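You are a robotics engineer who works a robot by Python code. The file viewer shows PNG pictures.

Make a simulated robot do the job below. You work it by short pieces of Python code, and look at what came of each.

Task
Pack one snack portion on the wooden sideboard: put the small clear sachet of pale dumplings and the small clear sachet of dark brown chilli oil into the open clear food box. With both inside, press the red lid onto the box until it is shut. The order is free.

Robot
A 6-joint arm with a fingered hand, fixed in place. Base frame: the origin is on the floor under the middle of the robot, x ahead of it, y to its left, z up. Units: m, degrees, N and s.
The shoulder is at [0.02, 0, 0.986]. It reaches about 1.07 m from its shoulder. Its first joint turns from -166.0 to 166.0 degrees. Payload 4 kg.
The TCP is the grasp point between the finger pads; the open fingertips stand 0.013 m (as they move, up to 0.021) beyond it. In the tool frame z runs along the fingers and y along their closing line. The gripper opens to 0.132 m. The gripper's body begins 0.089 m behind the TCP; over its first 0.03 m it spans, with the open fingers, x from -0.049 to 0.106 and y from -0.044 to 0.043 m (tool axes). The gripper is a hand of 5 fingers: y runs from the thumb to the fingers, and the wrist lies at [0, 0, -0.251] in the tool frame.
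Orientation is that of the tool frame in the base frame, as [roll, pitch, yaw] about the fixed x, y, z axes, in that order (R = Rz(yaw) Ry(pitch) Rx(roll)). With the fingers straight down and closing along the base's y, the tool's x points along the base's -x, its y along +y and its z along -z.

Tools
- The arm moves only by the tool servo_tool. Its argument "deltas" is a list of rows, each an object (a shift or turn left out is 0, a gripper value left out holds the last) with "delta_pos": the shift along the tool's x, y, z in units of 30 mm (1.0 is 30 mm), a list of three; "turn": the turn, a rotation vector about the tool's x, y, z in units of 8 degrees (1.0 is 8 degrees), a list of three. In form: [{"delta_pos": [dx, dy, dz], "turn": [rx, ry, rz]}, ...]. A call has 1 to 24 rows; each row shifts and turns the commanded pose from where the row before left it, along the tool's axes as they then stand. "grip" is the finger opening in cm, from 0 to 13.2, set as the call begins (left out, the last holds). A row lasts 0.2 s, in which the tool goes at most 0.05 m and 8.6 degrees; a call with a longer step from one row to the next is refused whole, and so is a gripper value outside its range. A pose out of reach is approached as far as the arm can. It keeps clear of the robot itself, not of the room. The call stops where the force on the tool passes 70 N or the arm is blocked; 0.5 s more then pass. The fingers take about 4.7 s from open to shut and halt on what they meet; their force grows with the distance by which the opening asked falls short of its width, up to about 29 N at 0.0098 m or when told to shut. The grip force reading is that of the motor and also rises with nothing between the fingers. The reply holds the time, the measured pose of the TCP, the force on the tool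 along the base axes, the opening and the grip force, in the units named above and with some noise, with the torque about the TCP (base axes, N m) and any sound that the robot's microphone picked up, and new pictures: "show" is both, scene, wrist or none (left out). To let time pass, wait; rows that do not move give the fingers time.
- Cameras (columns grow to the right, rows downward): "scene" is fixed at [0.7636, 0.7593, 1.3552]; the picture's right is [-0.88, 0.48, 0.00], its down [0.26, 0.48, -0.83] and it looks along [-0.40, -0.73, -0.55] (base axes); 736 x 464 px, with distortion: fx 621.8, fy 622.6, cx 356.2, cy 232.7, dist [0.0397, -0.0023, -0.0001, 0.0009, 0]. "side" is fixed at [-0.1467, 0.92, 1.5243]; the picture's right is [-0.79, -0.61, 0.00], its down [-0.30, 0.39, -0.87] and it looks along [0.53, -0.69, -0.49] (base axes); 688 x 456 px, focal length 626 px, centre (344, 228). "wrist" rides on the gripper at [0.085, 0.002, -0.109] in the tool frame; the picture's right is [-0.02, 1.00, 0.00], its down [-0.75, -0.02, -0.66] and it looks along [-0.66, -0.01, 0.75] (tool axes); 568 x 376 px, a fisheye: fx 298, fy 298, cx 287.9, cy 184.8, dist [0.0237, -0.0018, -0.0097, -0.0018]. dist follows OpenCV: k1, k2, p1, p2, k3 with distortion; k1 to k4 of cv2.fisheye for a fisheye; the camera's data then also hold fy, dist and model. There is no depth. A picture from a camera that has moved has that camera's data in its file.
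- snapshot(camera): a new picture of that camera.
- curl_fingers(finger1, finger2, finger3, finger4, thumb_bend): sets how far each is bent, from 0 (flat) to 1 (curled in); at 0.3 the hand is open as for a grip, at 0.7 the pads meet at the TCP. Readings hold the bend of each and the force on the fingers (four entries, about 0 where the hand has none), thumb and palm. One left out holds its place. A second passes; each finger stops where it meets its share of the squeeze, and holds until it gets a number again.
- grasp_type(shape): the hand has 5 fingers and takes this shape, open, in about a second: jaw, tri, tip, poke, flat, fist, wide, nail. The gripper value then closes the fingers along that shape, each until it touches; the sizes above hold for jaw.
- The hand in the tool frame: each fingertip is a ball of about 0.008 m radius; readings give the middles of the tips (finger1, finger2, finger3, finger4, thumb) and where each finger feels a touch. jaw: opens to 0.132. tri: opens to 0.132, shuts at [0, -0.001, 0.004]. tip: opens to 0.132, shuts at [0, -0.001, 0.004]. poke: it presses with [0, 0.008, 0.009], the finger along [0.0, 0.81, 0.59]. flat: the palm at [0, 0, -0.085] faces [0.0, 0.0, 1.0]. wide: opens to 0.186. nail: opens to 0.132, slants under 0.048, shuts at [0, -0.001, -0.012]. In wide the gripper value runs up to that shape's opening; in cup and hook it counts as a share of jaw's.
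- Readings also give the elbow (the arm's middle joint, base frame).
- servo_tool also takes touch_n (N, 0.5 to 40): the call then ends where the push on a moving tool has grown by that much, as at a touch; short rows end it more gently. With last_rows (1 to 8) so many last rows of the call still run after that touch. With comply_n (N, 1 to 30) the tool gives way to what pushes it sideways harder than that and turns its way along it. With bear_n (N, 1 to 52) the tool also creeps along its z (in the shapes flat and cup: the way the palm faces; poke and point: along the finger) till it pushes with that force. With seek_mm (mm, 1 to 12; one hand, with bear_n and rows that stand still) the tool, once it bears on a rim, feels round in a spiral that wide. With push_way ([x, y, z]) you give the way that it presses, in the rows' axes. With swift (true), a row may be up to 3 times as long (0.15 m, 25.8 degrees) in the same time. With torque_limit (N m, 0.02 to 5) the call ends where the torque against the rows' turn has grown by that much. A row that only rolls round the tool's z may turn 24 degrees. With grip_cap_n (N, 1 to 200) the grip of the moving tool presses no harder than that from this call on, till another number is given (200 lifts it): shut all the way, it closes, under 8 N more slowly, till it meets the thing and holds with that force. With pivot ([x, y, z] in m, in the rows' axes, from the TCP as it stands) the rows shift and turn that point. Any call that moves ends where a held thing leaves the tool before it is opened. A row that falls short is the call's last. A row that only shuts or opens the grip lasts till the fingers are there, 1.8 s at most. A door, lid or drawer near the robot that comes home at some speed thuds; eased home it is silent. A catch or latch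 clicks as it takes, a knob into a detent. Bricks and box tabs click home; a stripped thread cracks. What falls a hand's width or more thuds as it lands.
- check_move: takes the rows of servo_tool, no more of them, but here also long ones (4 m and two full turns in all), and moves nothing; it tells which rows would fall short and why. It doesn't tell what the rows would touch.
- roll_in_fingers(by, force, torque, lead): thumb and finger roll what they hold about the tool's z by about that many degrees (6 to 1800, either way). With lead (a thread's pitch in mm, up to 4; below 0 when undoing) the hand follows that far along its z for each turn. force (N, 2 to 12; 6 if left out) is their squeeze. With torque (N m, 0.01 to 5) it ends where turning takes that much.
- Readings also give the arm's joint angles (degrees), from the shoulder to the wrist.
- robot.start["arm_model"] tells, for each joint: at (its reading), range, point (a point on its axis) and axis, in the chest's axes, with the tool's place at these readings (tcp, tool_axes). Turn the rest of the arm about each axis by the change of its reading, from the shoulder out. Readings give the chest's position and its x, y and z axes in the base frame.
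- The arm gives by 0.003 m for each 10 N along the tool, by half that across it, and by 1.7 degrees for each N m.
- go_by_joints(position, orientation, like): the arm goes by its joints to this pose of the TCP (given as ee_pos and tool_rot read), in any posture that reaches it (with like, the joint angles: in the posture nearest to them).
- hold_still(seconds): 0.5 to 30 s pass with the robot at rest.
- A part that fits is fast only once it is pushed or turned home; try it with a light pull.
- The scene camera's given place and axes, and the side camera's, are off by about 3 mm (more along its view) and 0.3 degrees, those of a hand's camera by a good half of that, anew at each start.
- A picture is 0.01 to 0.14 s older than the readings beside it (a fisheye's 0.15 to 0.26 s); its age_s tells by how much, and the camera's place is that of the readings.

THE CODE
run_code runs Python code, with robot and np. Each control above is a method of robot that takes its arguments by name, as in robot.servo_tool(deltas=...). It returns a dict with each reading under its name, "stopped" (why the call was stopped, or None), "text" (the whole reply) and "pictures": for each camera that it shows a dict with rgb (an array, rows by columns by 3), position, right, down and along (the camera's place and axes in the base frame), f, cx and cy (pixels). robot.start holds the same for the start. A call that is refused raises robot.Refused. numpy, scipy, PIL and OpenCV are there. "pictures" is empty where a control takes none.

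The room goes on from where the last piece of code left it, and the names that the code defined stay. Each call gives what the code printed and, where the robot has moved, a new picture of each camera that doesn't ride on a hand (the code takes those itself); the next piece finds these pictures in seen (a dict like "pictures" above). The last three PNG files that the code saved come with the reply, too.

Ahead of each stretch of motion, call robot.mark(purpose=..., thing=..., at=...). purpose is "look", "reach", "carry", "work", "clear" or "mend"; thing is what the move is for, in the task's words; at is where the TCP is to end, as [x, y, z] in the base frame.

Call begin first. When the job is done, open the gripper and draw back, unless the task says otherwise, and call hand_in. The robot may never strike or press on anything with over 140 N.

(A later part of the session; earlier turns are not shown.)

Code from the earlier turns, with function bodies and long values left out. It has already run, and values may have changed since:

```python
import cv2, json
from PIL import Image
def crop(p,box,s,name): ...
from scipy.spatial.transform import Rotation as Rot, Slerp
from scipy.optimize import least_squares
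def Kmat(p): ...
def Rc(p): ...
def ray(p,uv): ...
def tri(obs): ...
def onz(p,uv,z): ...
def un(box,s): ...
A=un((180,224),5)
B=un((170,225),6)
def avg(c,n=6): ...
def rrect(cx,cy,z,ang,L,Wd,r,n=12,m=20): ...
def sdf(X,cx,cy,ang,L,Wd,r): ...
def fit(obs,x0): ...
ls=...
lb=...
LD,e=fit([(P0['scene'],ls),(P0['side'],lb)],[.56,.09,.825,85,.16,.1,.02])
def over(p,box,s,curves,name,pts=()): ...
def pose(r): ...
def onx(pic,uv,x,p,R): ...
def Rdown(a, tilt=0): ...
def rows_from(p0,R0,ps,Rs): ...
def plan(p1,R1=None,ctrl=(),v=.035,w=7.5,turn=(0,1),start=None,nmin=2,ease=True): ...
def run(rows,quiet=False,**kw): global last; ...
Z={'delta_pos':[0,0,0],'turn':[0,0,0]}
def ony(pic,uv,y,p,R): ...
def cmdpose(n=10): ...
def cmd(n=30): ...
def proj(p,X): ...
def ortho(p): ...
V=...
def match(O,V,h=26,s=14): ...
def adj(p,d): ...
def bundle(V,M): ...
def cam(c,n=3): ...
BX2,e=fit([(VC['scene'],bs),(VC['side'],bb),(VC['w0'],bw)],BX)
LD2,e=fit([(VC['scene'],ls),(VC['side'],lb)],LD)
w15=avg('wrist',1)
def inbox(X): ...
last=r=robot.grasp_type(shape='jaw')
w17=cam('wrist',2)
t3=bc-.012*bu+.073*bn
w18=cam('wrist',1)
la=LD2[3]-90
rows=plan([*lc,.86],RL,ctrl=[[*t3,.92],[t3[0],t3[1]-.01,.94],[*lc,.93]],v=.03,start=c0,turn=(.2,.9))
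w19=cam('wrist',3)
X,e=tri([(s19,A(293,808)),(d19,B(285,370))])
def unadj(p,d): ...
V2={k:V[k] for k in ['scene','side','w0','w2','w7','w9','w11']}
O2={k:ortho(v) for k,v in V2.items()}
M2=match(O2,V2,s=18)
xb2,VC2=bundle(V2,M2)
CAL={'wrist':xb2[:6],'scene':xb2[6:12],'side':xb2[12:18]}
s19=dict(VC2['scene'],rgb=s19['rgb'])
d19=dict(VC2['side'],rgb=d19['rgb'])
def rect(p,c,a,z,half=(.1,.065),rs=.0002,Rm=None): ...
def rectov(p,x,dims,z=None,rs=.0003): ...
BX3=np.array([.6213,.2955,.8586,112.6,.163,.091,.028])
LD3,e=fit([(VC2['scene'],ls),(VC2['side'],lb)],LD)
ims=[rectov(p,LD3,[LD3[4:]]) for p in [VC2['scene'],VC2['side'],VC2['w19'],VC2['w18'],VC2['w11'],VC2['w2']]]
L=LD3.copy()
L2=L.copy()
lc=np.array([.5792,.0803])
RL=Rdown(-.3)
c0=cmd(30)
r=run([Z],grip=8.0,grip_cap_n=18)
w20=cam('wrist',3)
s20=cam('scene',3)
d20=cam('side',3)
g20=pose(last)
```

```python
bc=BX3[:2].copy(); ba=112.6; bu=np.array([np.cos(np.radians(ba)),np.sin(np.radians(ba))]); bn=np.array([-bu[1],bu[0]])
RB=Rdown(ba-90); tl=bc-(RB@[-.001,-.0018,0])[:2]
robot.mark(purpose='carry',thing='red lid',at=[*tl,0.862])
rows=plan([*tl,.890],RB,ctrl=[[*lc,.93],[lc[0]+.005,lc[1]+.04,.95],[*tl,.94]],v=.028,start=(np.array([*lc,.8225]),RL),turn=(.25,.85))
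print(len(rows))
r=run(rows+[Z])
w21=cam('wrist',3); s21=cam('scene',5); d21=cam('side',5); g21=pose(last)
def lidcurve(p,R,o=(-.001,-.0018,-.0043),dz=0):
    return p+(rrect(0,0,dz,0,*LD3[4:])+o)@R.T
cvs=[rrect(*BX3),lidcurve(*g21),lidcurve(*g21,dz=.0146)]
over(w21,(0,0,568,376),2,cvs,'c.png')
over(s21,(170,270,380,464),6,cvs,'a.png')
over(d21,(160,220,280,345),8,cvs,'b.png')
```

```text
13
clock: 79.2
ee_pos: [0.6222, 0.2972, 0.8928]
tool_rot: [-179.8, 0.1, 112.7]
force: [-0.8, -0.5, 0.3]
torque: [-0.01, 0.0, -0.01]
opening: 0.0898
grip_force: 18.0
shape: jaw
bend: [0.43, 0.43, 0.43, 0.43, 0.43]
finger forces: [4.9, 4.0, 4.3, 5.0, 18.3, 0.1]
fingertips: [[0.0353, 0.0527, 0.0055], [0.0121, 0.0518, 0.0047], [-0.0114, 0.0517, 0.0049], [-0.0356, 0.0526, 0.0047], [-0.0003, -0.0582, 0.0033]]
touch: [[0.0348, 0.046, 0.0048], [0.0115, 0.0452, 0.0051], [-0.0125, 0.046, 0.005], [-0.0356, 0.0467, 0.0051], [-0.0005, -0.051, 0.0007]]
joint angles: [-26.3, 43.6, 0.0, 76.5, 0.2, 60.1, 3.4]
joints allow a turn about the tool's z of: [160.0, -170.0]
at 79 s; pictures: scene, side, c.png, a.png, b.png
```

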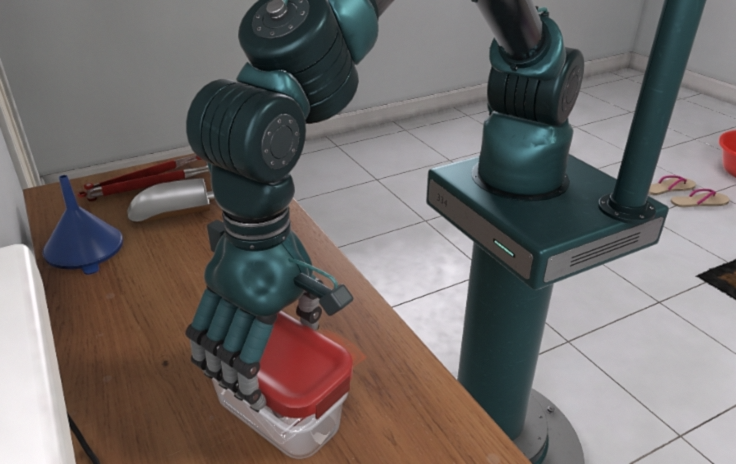

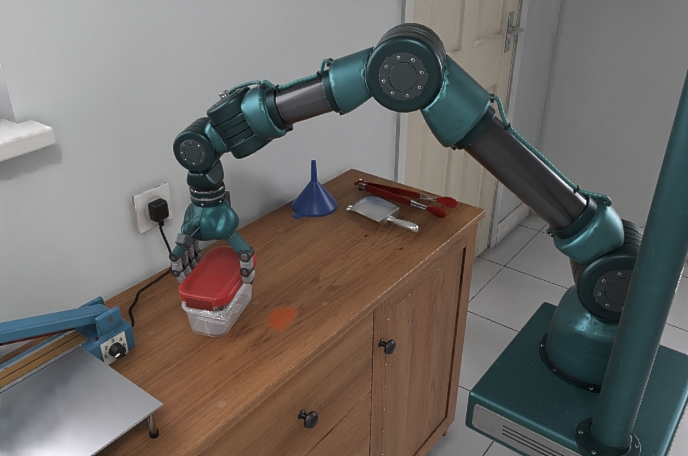

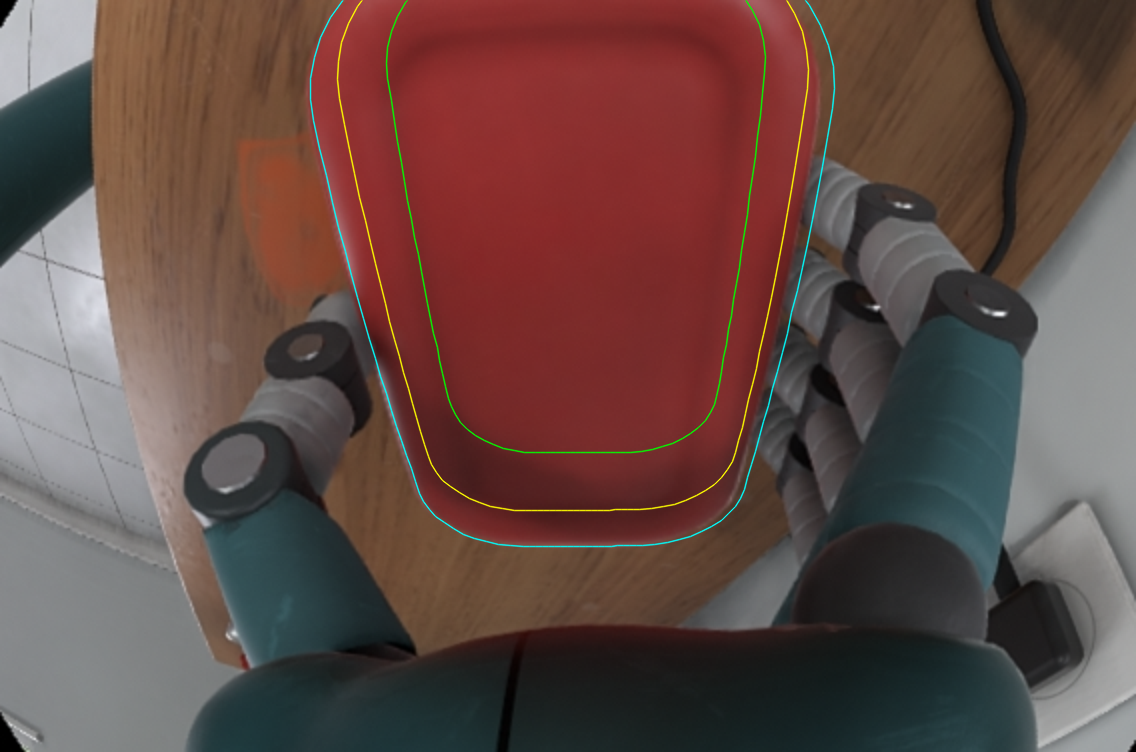

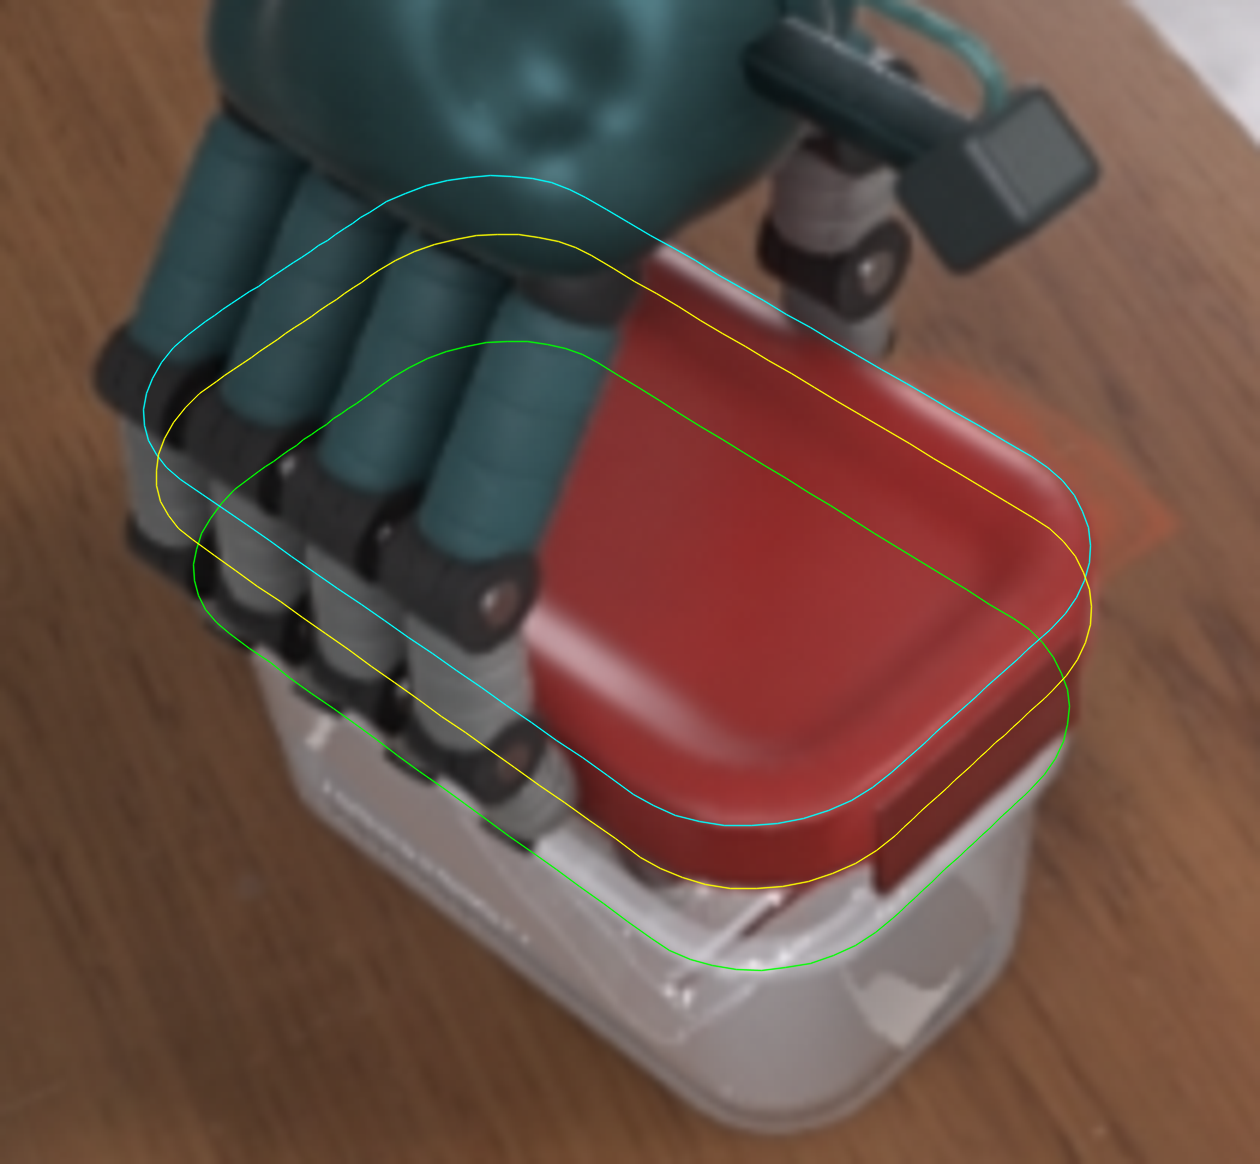

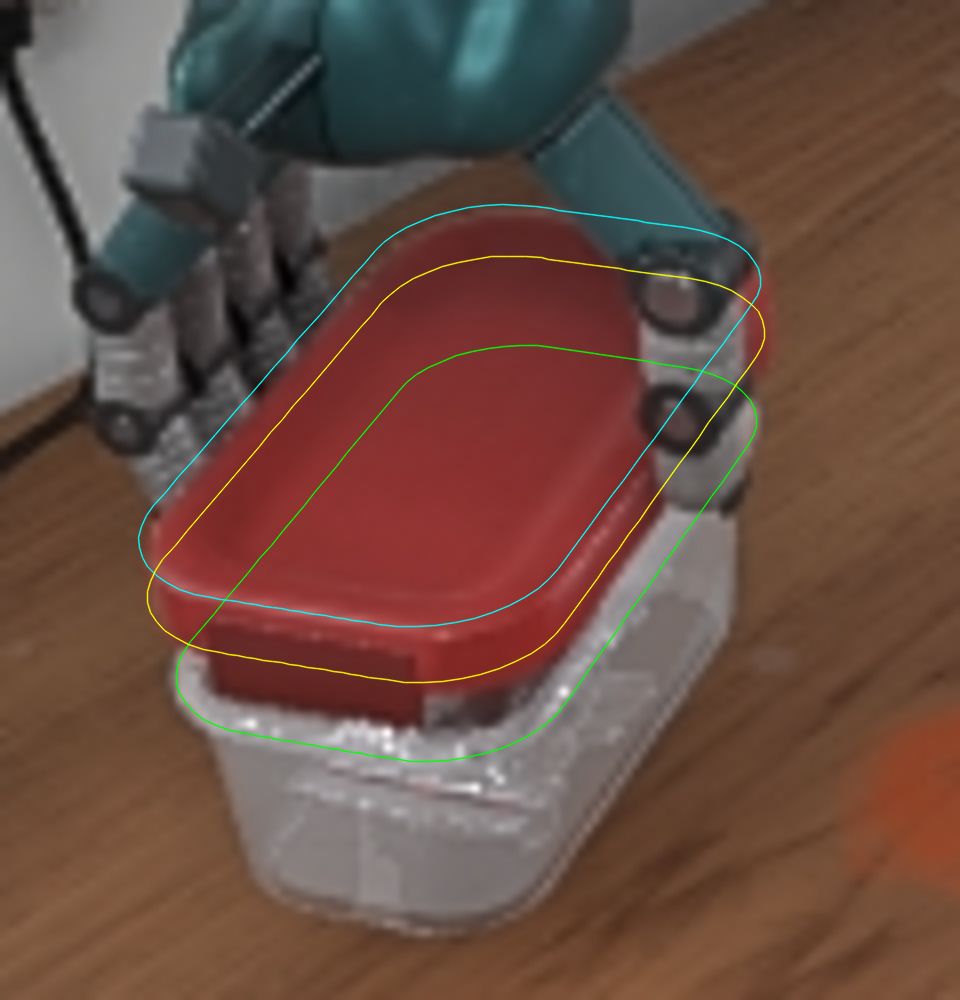

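```python
from scipy.ndimage import map_coordinates
from scipy.spatial import ConvexHull
def lidpts(sh):
    L,Wd,r,h,c=sh   # lid frame: x long, z up, origin at top face
    return np.vstack([rrect(0,0,-h,0,L,Wd,r,10,12),rrect(0,0,-c,0,L,Wd,r,10,12),rrect(0,0,-.3*c,0,L-.6*c,Wd-.6*c,r-.3*c,10,12),rrect(0,0,0,0,L-2*c,Wd-2*c,r-c,10,12)])
def T(x,q): return x[:3]+q@Rot.from_euler('xyz',x[3:6],degrees=True).as_matrix().T
def gn(p,X,x):  # gnomonic coords about direction to lid
    z=x-p['position']; z=z/np.linalg.norm(z); a=np.cross(p['down'],z); a/=np.linalg.norm(a); b=np.cross(z,a); Bm=np.array([a,b,z])
    c=X@Bm.T; return c[:,:2]/c[:,2:],Bm
def edges(p,x,sh,rng=3.):
    g,Bm=gn(p,T(x,lidpts(sh))-p['position'],x[:3]); H=g[ConvexHull(g).vertices]; H=np.vstack([H,H[:1]])
    s=np.r_[0,np.cumsum(np.linalg.norm(np.diff(H,axis=0),axis=1))]; u=np.linspace(0,s[-1],160,endpoint=False)
    q=np.c_[np.interp(u,s,H[:,0]),np.interp(u,s,H[:,1]),np.ones(len(u))]; uv=proj(p,p['position']+q@Bm)
    tg=np.roll(uv,-1,0)-np.roll(uv,1,0); n=np.c_[tg[:,1],-tg[:,0]]; n/=np.linalg.norm(n,axis=1)[:,None]
    im=p['rgb'].astype(float); out=[]; ts=np.arange(-rng-1,rng+1.01,.25)
    tabs=[proj(p,T(x,np.array([[e*.087,-.029,-.012],[e*.087,.029,-.012],[e*.087,.029,-.03],[e*.087,-.029,-.03]]))).astype(np.float32) for e in (1,-1)]
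    for a,b in zip(uv,n):
        if not(6<a[0]<im.shape[1]-6 and 6<a[1]<im.shape[0]-6): continue
        if any(cv2.pointPolygonTest(tb,(float(a[0]),float(a[1])),True)>-1 for tb in tabs): continue
        P_=a+ts[:,None]*b; c=np.stack([map_coordinates(im[...,k],[P_[:,1],P_[:,0]],order=1) for k in range(3)],1)
        red=c[:,0]-2*c[:,1]+c[:,2]
        hi,lo=red[:4].mean(),red[-4:].mean()
        if hi<45 or lo>22: continue
        i=np.argmax(red<(hi+lo)/2)
        if i<1: continue
        tt=ts[i-1]+.25*(red[i-1]-(hi+lo)/2)/(red[i-1]-red[i]); out.append(a+tt*b)
    return np.array(out)
def resid(p,uv,x,sh,c0):
    g,Bm=gn(p,T(x,lidpts(sh))-p['position'],c0); E=ConvexHull(g).equations
    d,_=gn(p,np.atleast_2d(ray(p,uv)),c0)
    return (d@E[:,:2].T+E[:,2]).max(1)*np.linalg.norm(c0-p['position'])*1000
def fitlid(ps,x,sh,free=False,it=2):
    x=np.array(x,float);sh=np.array(sh,float)
    for k in range(it):
        E=[edges(p,x,sh,3 if p.get('model')!='fisheye' or k else 6) for p in ps]; c0=x[:3].copy()
        def f(v):
            xx=v[:6].copy(); 
            if free: xx[3:5]=0
            return np.concatenate([resid(p,e,xx,v[6:] if free else sh,c0) for p,e in zip(ps,E) if len(e)>1])
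        v0=np.r_[x,sh] if free else x
        s=least_squares(f,v0,loss='cauchy',f_scale=.3,x_scale=([.001]*3+[.5]*3+[.001]*5)[:len(v0)],diff_step=None)
        x=s.x[:6].copy()
        if free: sh=s.x[6:];x[3:5]=0
    print([len(e) for e in E],'med',np.median(np.abs(s.fun)))
    return x,sh,E
x0,SH,E=fitlid([VC2[k] for k in ['scene','side','w19','w18','w11','w2','w17']],[.5792,.0803,.827,0,0,89.7],[.169,.097,.029,.016,.002],True);print(x0,SH)
xi=[.620,.295,.897,0,0,112.6]
x1,_,E=fitlid([s21,d21],xi,SH);print(x1,inbox(x1[:3]))
x2,_,E=fitlid([s21,d21,w21],x1,SH);print(x2,inbox(x2[:3]))
x3,_,_=fitlid([s20,d20,w20],x0-[.002,0,0,0,0,0],SH);print(x3, g20[1].T@(x3[:3]-g20[0]), g21[1].T@(x2[:3]-g21[0]))
def lidcv(x): return [T(x,rrect(0,0,-SH[4]*.3,0,SH[0]-.6*SH[4],SH[1]-.6*SH[4],SH[2])),T(x,rrect(0,0,-SH[3],0,*SH[:3]))]
over(s21,(170,270,380,464),6,[rrect(*BX3)]+lidcv(x2),'a.png')
over(d21,(160,220,280,345),8,[rrect(*BX3)]+lidcv(x2),'b.png')
c0=cmd(30); print(c0[0],Rot.from_matrix(c0[1]).as_euler('xyz',degrees=True),tl)
```

```text
[134, 133, 115, 84, 90, 75, 48] med 0.11664403815303052
[ 0.5794  0.0802  0.8262  0.      0.     90.0088] [0.1685 0.0971 0.0301 0.0162 0.0016]
[41, 95] med 0.18758848059488636
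[  0.619    0.2943   0.8956  -0.9587   0.3459 112.2328] [-0.0002  0.0025  0.8956]
[34, 93, 89] med 0.18768894286069332
[  0.619    0.2946   0.8961  -0.3129   0.551  112.5491] [0.0001 0.0024 0.8961]
[80, 101, 97] med 0.20509721270355177
[ 0.5767  0.0804  0.8265 -0.2978 -0.0617 89.9751] [-0.0015 -0.0022 -0.0052] [-0.0011 -0.0039 -0.0033]
[0.6225 0.297  0.8899] [-179.9947    0.0045  112.5823] [0.6226 0.2971]
at 79 s; pictures: scene, side, a.png, b.png
```

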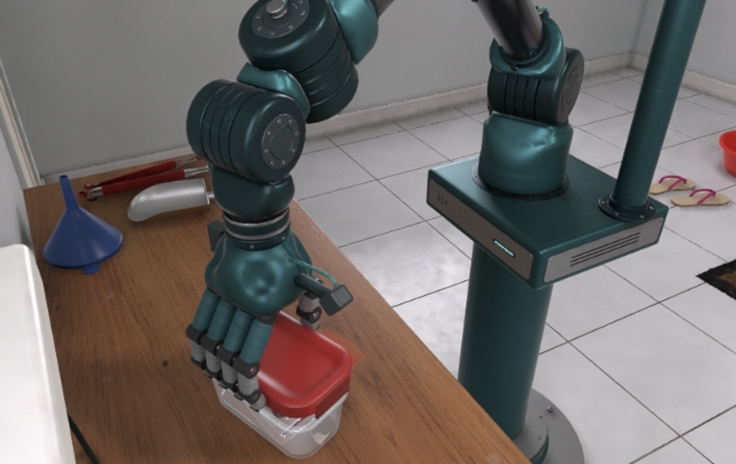

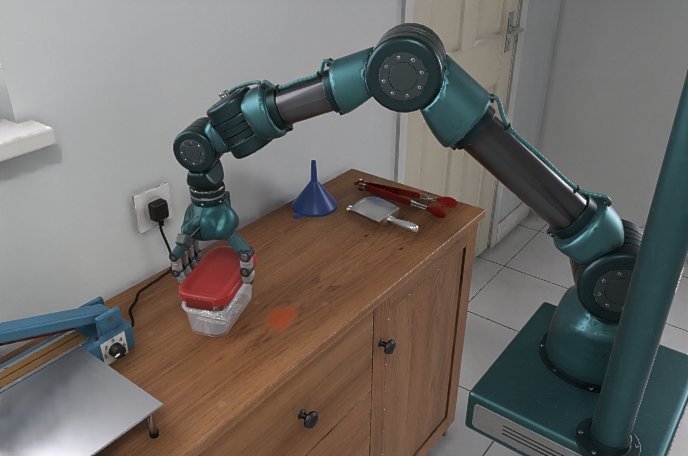

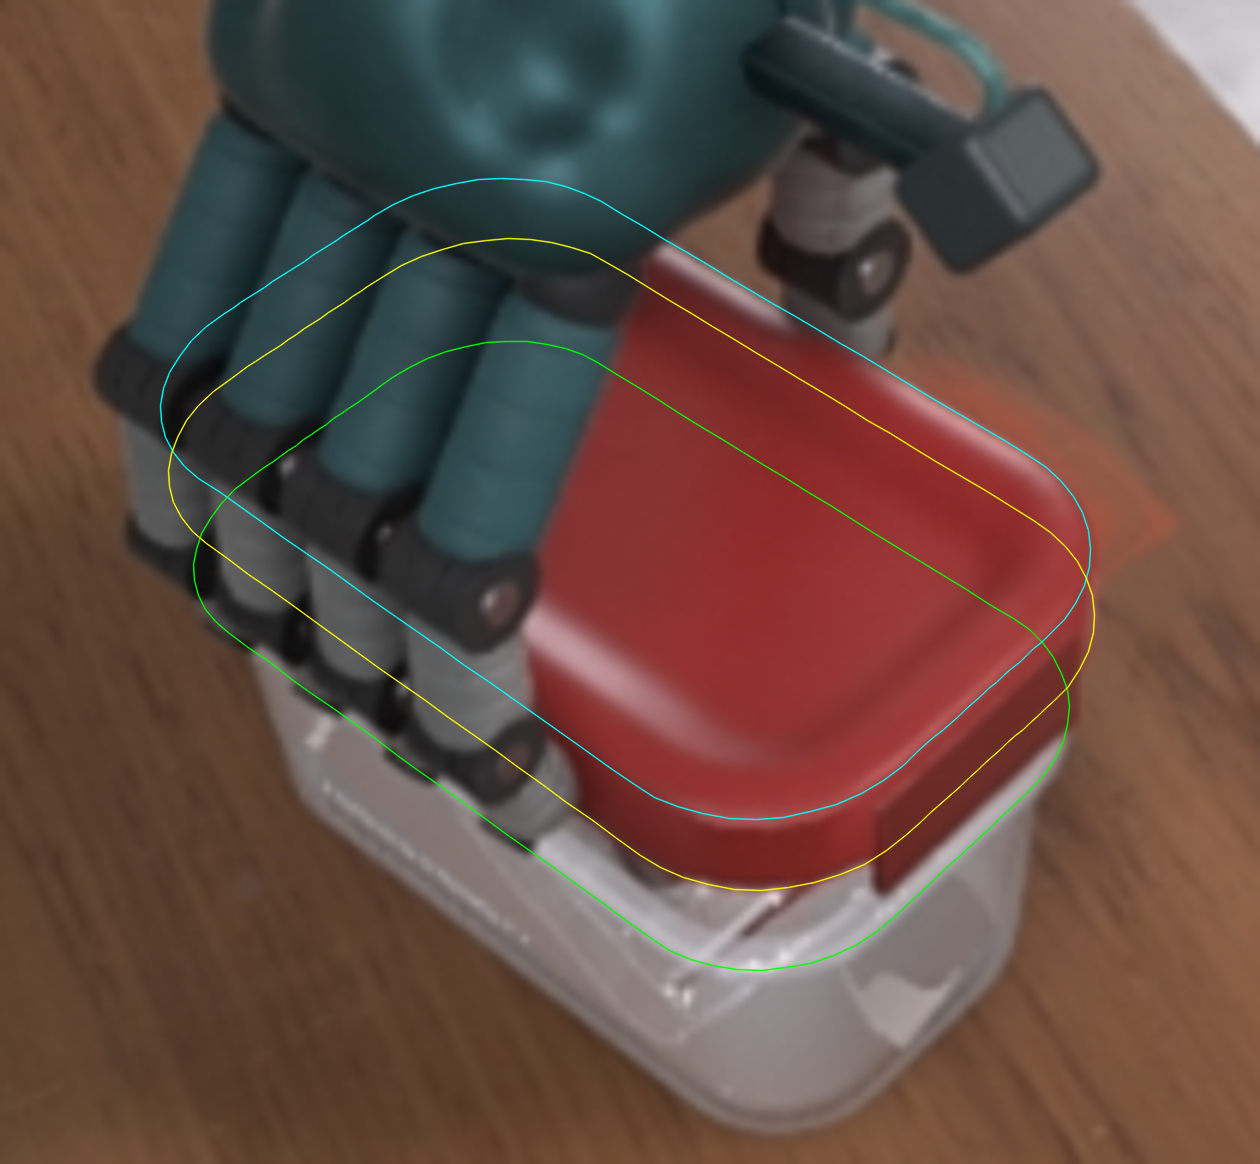

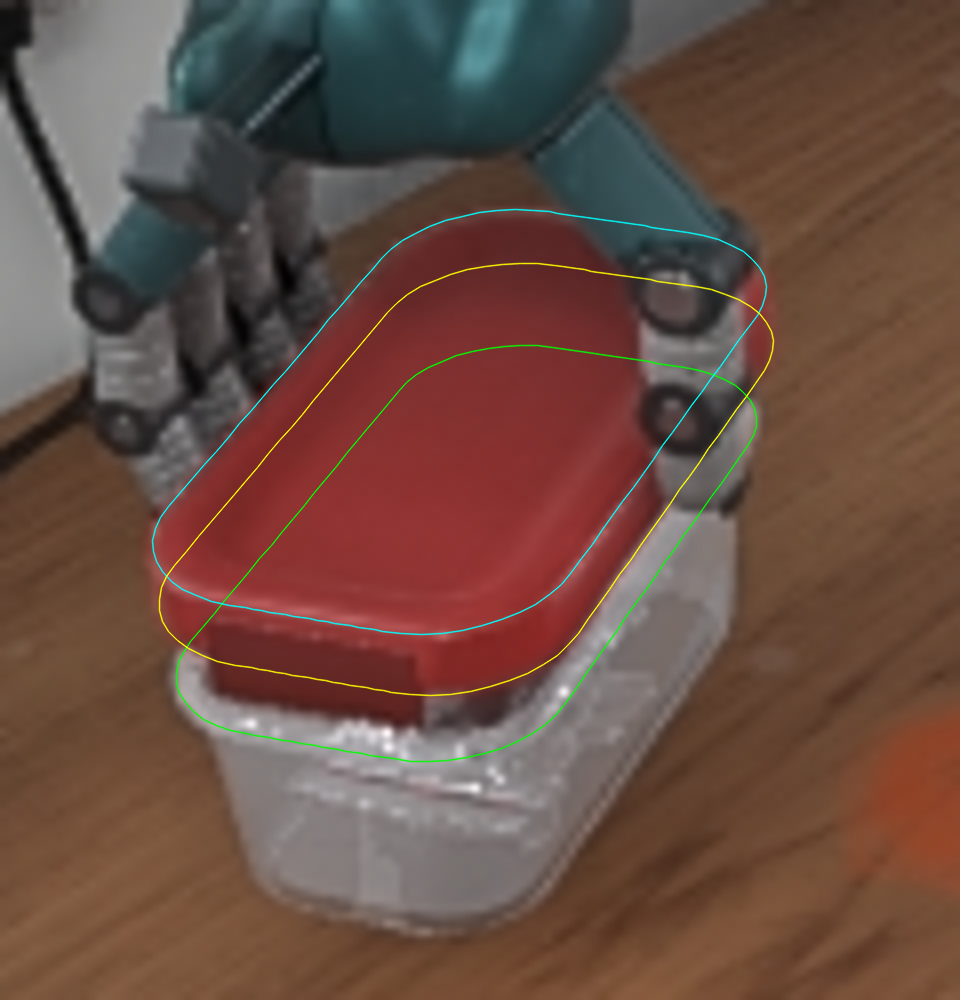

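```python
tl2=tl-.0023*bn
RB2=Rot.from_rotvec(np.r_[.3*bu-.3*bn,0],degrees=True).as_matrix()@RB
robot.mark(purpose='carry',thing='red lid',at=[*tl2,0.860])
r=run(plan([*tl2,.856],RB2,ctrl=[[*tl2,.886],[*tl2,.88]],v=.003,start=(np.array([*tl,.890]),RB),turn=(0,.4)),touch_n=3)
def look(x,name=True):
    global wl,sl_,dl
    wl=cam('wrist',2); sl_=cam('scene',4); dl=cam('side',4)
    x1,_,E=fitlid([sl_,dl],x,SH,it=3);print(x1,inbox(x1[:3]))
    over(sl_,(170,270,380,464),6,[rrect(*BX3)]+lidcv(x1),'a.png')
    over(dl,(160,220,280,345),8,[rrect(*BX3)]+lidcv(x1),'b.png')
    return x1
x4=look([*bc,last['ee_pos'][2]+.004,0,0,112.6])
```

```text
clock: 81.7
ee_pos: [0.6241, 0.2983, 0.8717]
tool_rot: [-179.3, -0.3, 112.6]
force: [1.0, 0.1, 0.7]
torque: [-0.04, 0.07, 0.0]
opening: 0.0895
grip_force: 18.3
shape: jaw
bend: [0.43, 0.43, 0.43, 0.43, 0.42]
finger forces: [4.9, 3.8, 4.4, 5.0, 18.2, 0.0]
fingertips: [[0.0353, 0.0527, 0.0055], [0.0121, 0.0518, 0.0047], [-0.0114, 0.0517, 0.0049], [-0.0356, 0.0526, 0.0047], [-0.0003, -0.0582, 0.0033]]
touch: [[0.0352, 0.046, 0.0056], [0.0121, 0.0459, 0.0054], [-0.0115, 0.046, 0.0047], [-0.035, 0.0457, 0.0046], [-0.0001, -0.0513, 0.0001]]
joint angles: [-26.1, 45.2, 0.0, 76.5, -0.6, 58.8, 3.9]
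joints allow a turn about the tool's z of: [160.0, -170.0]
stopped in row 10: the force on the tool changed by as much as was asked; the commanded pose now lies on the row's line, as far along as the tool got
[46, 94] med 0.16523120693286691
[  0.6216   0.2963   0.8767   0.3977  -0.283  113.0767] [ 0.0007 -0.0006  0.8767]
at 82 s; pictures: scene, side, a.png, b.png
```

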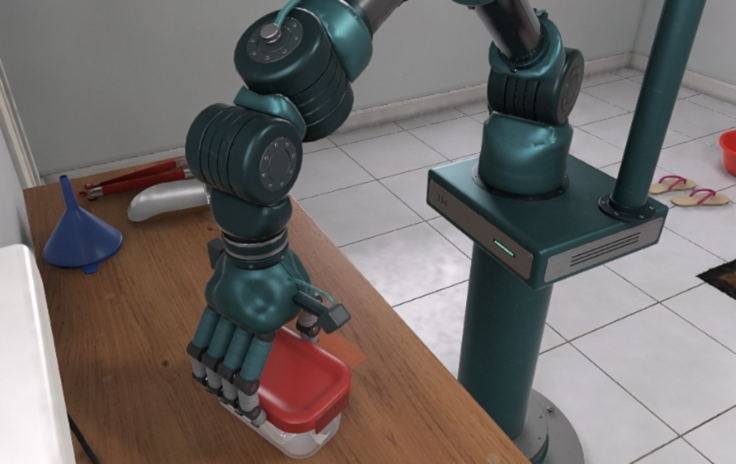

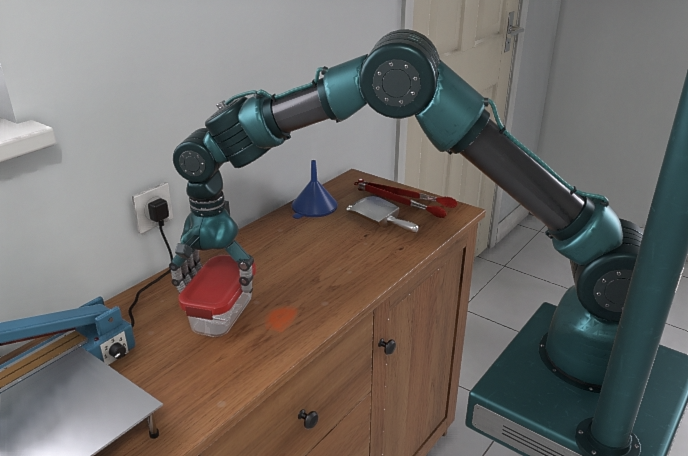

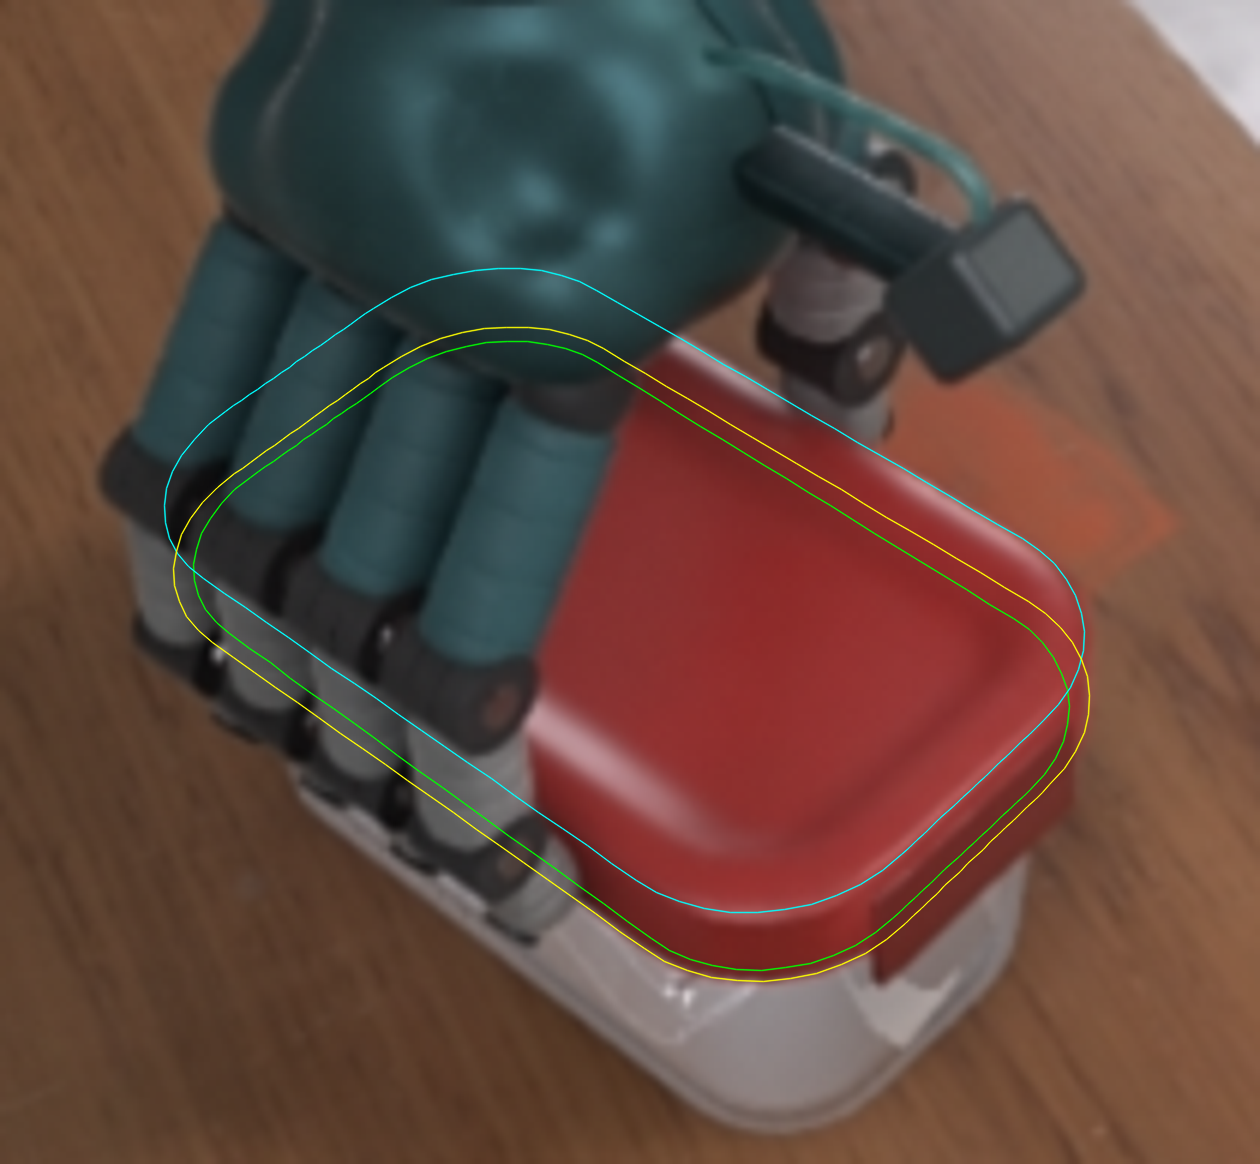

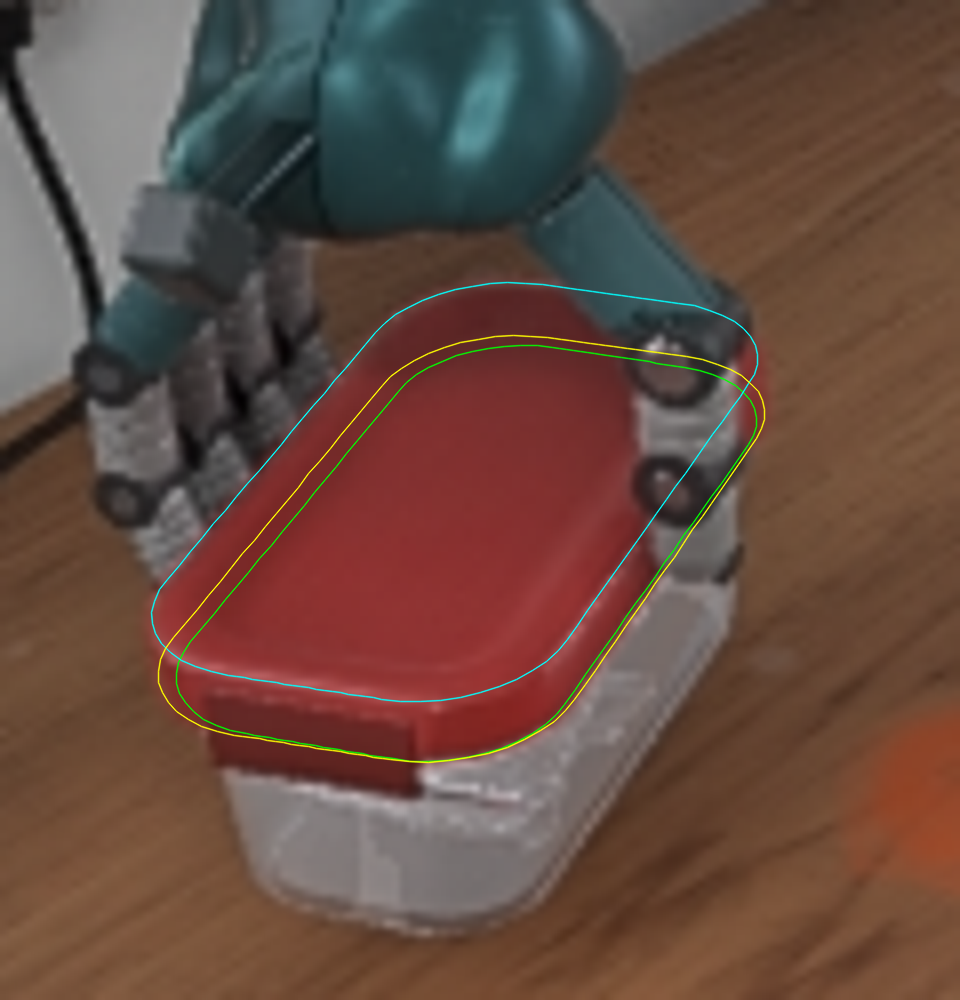

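```python
c0=cmd(30); print(c0[0],Rot.from_matrix(c0[1]).as_euler('xyz',degrees=True),tl2)
tl3=c0[0][:2]+.0007*bn-.0005*bu
RB3=Rot.from_rotvec(np.r_[.1*bu-.15*bn,-.15],degrees=True).as_matrix()@RB
robot.mark(purpose='work',thing='red lid',at=[*tl3,0.858])
rows=plan([*tl3,c0[0][2]],RB3,start=(c0[0],RB2),nmin=1)+plan([*tl3,.854],RB3,v=.0015,start=(np.array([*tl3,c0[0][2]]),RB3))
r=run(rows,touch_n=12)
x5=look([*bc,last['ee_pos'][2]+.005,0,0,112.6])
```

```text
[0.6246 0.2978 0.8711] [-179.6877   -0.2896  112.5423] [0.6247 0.298 ]
clock: 84.9
ee_pos: [0.625, 0.2972, 0.8633]
tool_rot: [-179.7, 0.1, 112.2]
force: [-0.1, 0.4, 0.9]
torque: [0.03, 0.06, -0.01]
opening: 0.088
grip_force: 17.9
shape: jaw
bend: [0.44, 0.43, 0.44, 0.44, 0.42]
finger forces: [5.0, 3.9, 4.2, 4.9, 17.7, 0.1]
fingertips: [[0.0353, 0.0527, 0.0055], [0.0121, 0.0518, 0.0047], [-0.0114, 0.0517, 0.0049], [-0.0356, 0.0526, 0.0047], [-0.0001, -0.0586, 0.0034]]
touch: [[0.035, 0.046, 0.0054], [0.0121, 0.0462, 0.005], [-0.0127, 0.0463, 0.0051], [-0.0353, 0.0459, 0.0041], [-0.0006, -0.0518, -0.0002]]
joint angles: [-26.2, 45.7, 0.0, 77.3, 0.1, 57.3, 4.0]
joints allow a turn about the tool's z of: [160.0, -170.0]
heard: snap
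stopped in row 14: the force on the tool changed by as much as was asked; the commanded pose now lies on the row's line, as far along as the tool got
[38, 100] med 0.14290774753373792
[  0.6206   0.2952   0.8679  -0.0737   0.0086 111.6375] [-0.      0.0008  0.8679]
at 85 s; pictures: scene, side, a.png, b.png
```

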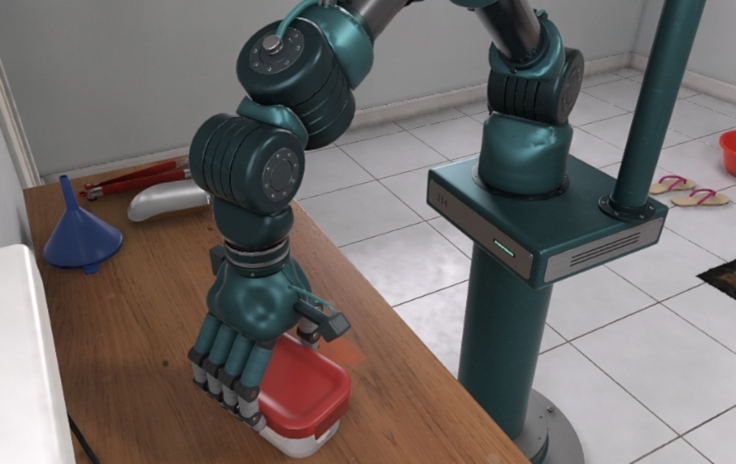

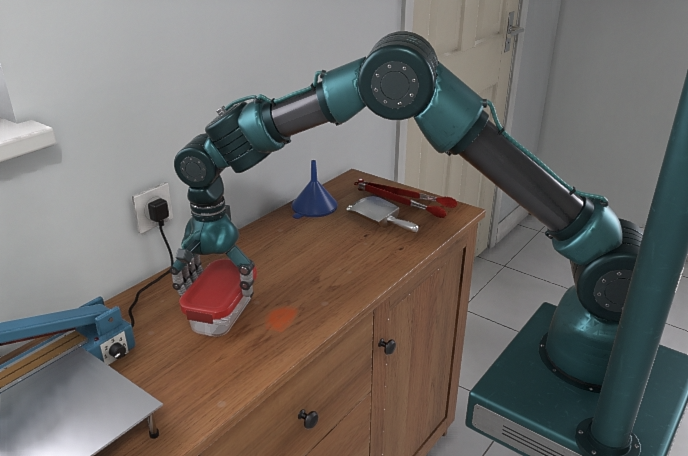

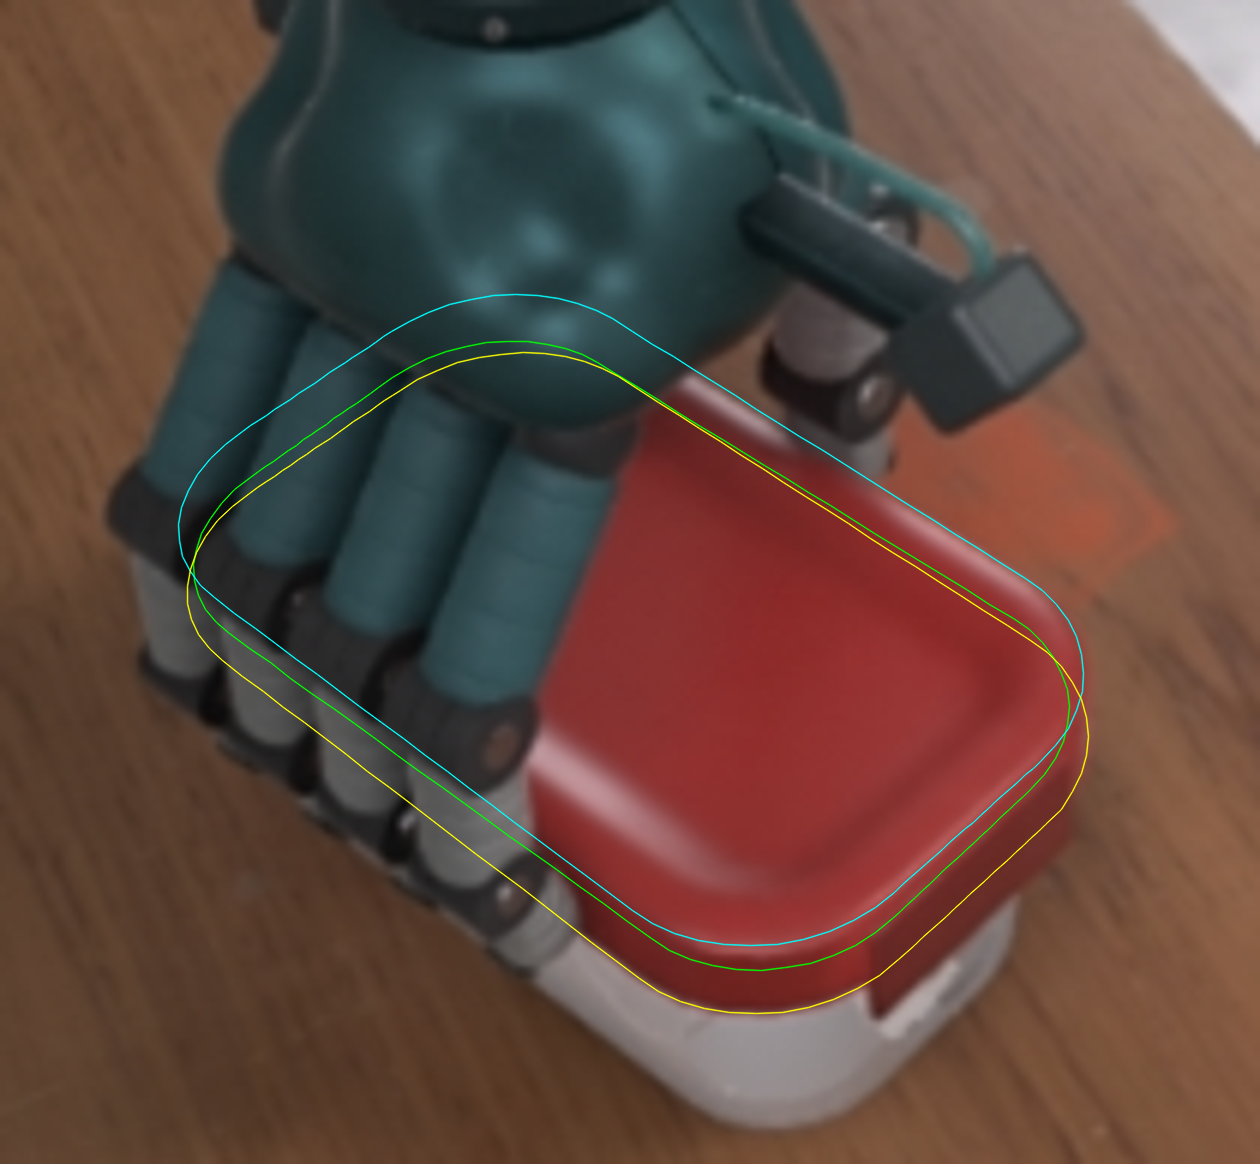

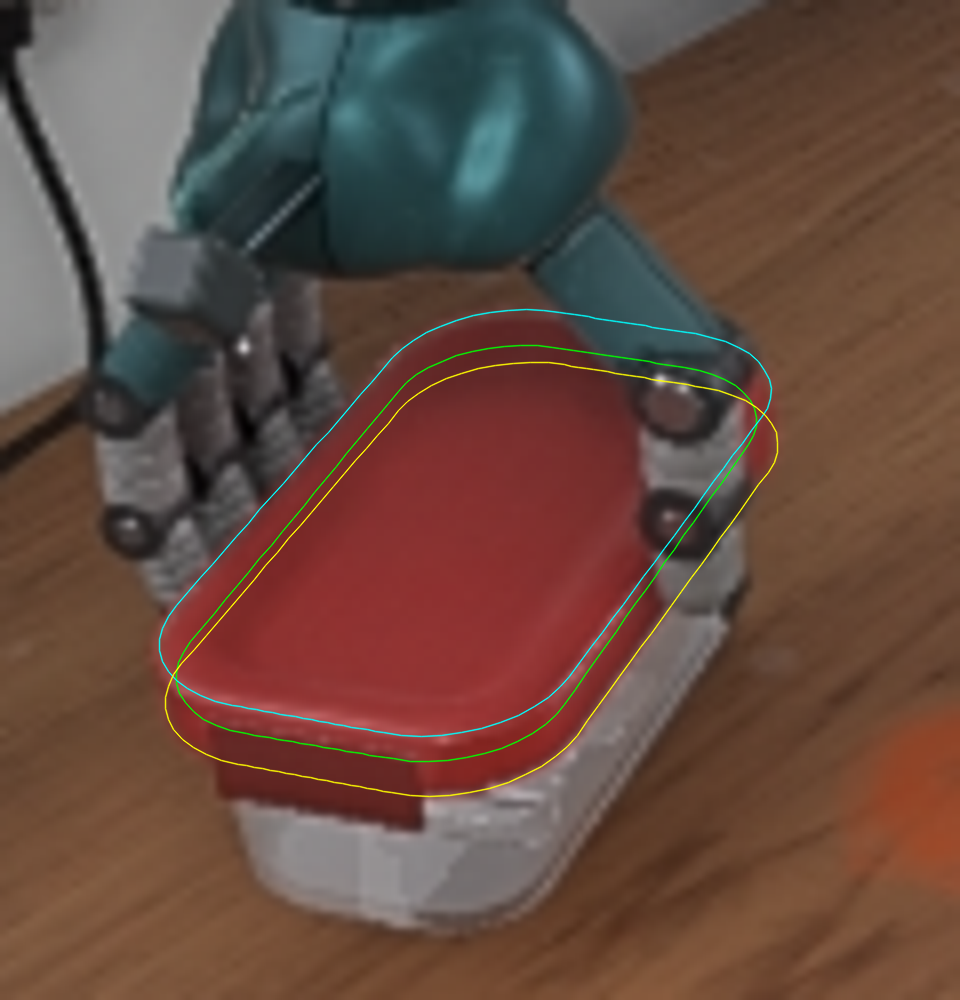

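```python
s_snap,d_snap=sl_,dl
robot.mark(purpose='work',thing='red lid',at=[*tl3,0.861])
r=run([{'delta_pos':[0,0,.0015/.03]}]*10,touch_n=28,grip_cap_n=26)
x6=look([*bc,last['ee_pos'][2]+.005,0,0,112.2])
def strip(ps,box,s,name):
    ims=[np.array(Image.fromarray(p['rgb']).crop(box).resize(((box[2]-box[0])*s,(box[3]-box[1])*s),Image.BICUBIC)) for p in ps]
    im=np.hstack(ims); im[::40,::4]=(0,255,0); Image.fromarray(im).save(name)
strip([s19,s_snap,sl_],(270,410,345,464),6,'c.png')
```

```text
clock: 87.7
ee_pos: [0.6267, 0.2969, 0.8597]
tool_rot: [179.7, 0.1, 112.2]
force: [-1.5, -1.2, 26.4]
torque: [0.0, -0.01, 0.01]
opening: 0.087
grip_force: 20.3
shape: jaw
bend: [0.44, 0.44, 0.44, 0.44, 0.43]
finger forces: [5.0, 4.3, 4.5, 5.0, 20.3, 0.0]
fingertips: [[0.0355, 0.0509, 0.0052], [0.0121, 0.0518, 0.0047], [-0.0114, 0.0517, 0.0049], [-0.0352, 0.0508, 0.0048], [-0.0004, -0.059, 0.0021]]
touch: [[0.0352, 0.0458, 0.0051], [0.0115, 0.0457, 0.0041], [-0.0118, 0.0462, 0.0046], [-0.0343, 0.0467, 0.0048], [-0.0003, -0.052, -0.0006]]
joint angles: [-26.2, 45.7, 0.0, 77.9, 0.1, 56.2, 3.9]
joints allow a turn about the tool's z of: [160.0, -170.0]
[39, 95] med 0.16195775747827323
[  0.621    0.2955   0.8679   0.3537   0.2368 111.4358] [0.0001 0.0003 0.8679]
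at 88 s; pictures: scene, side, a.png, b.png, c.png
```

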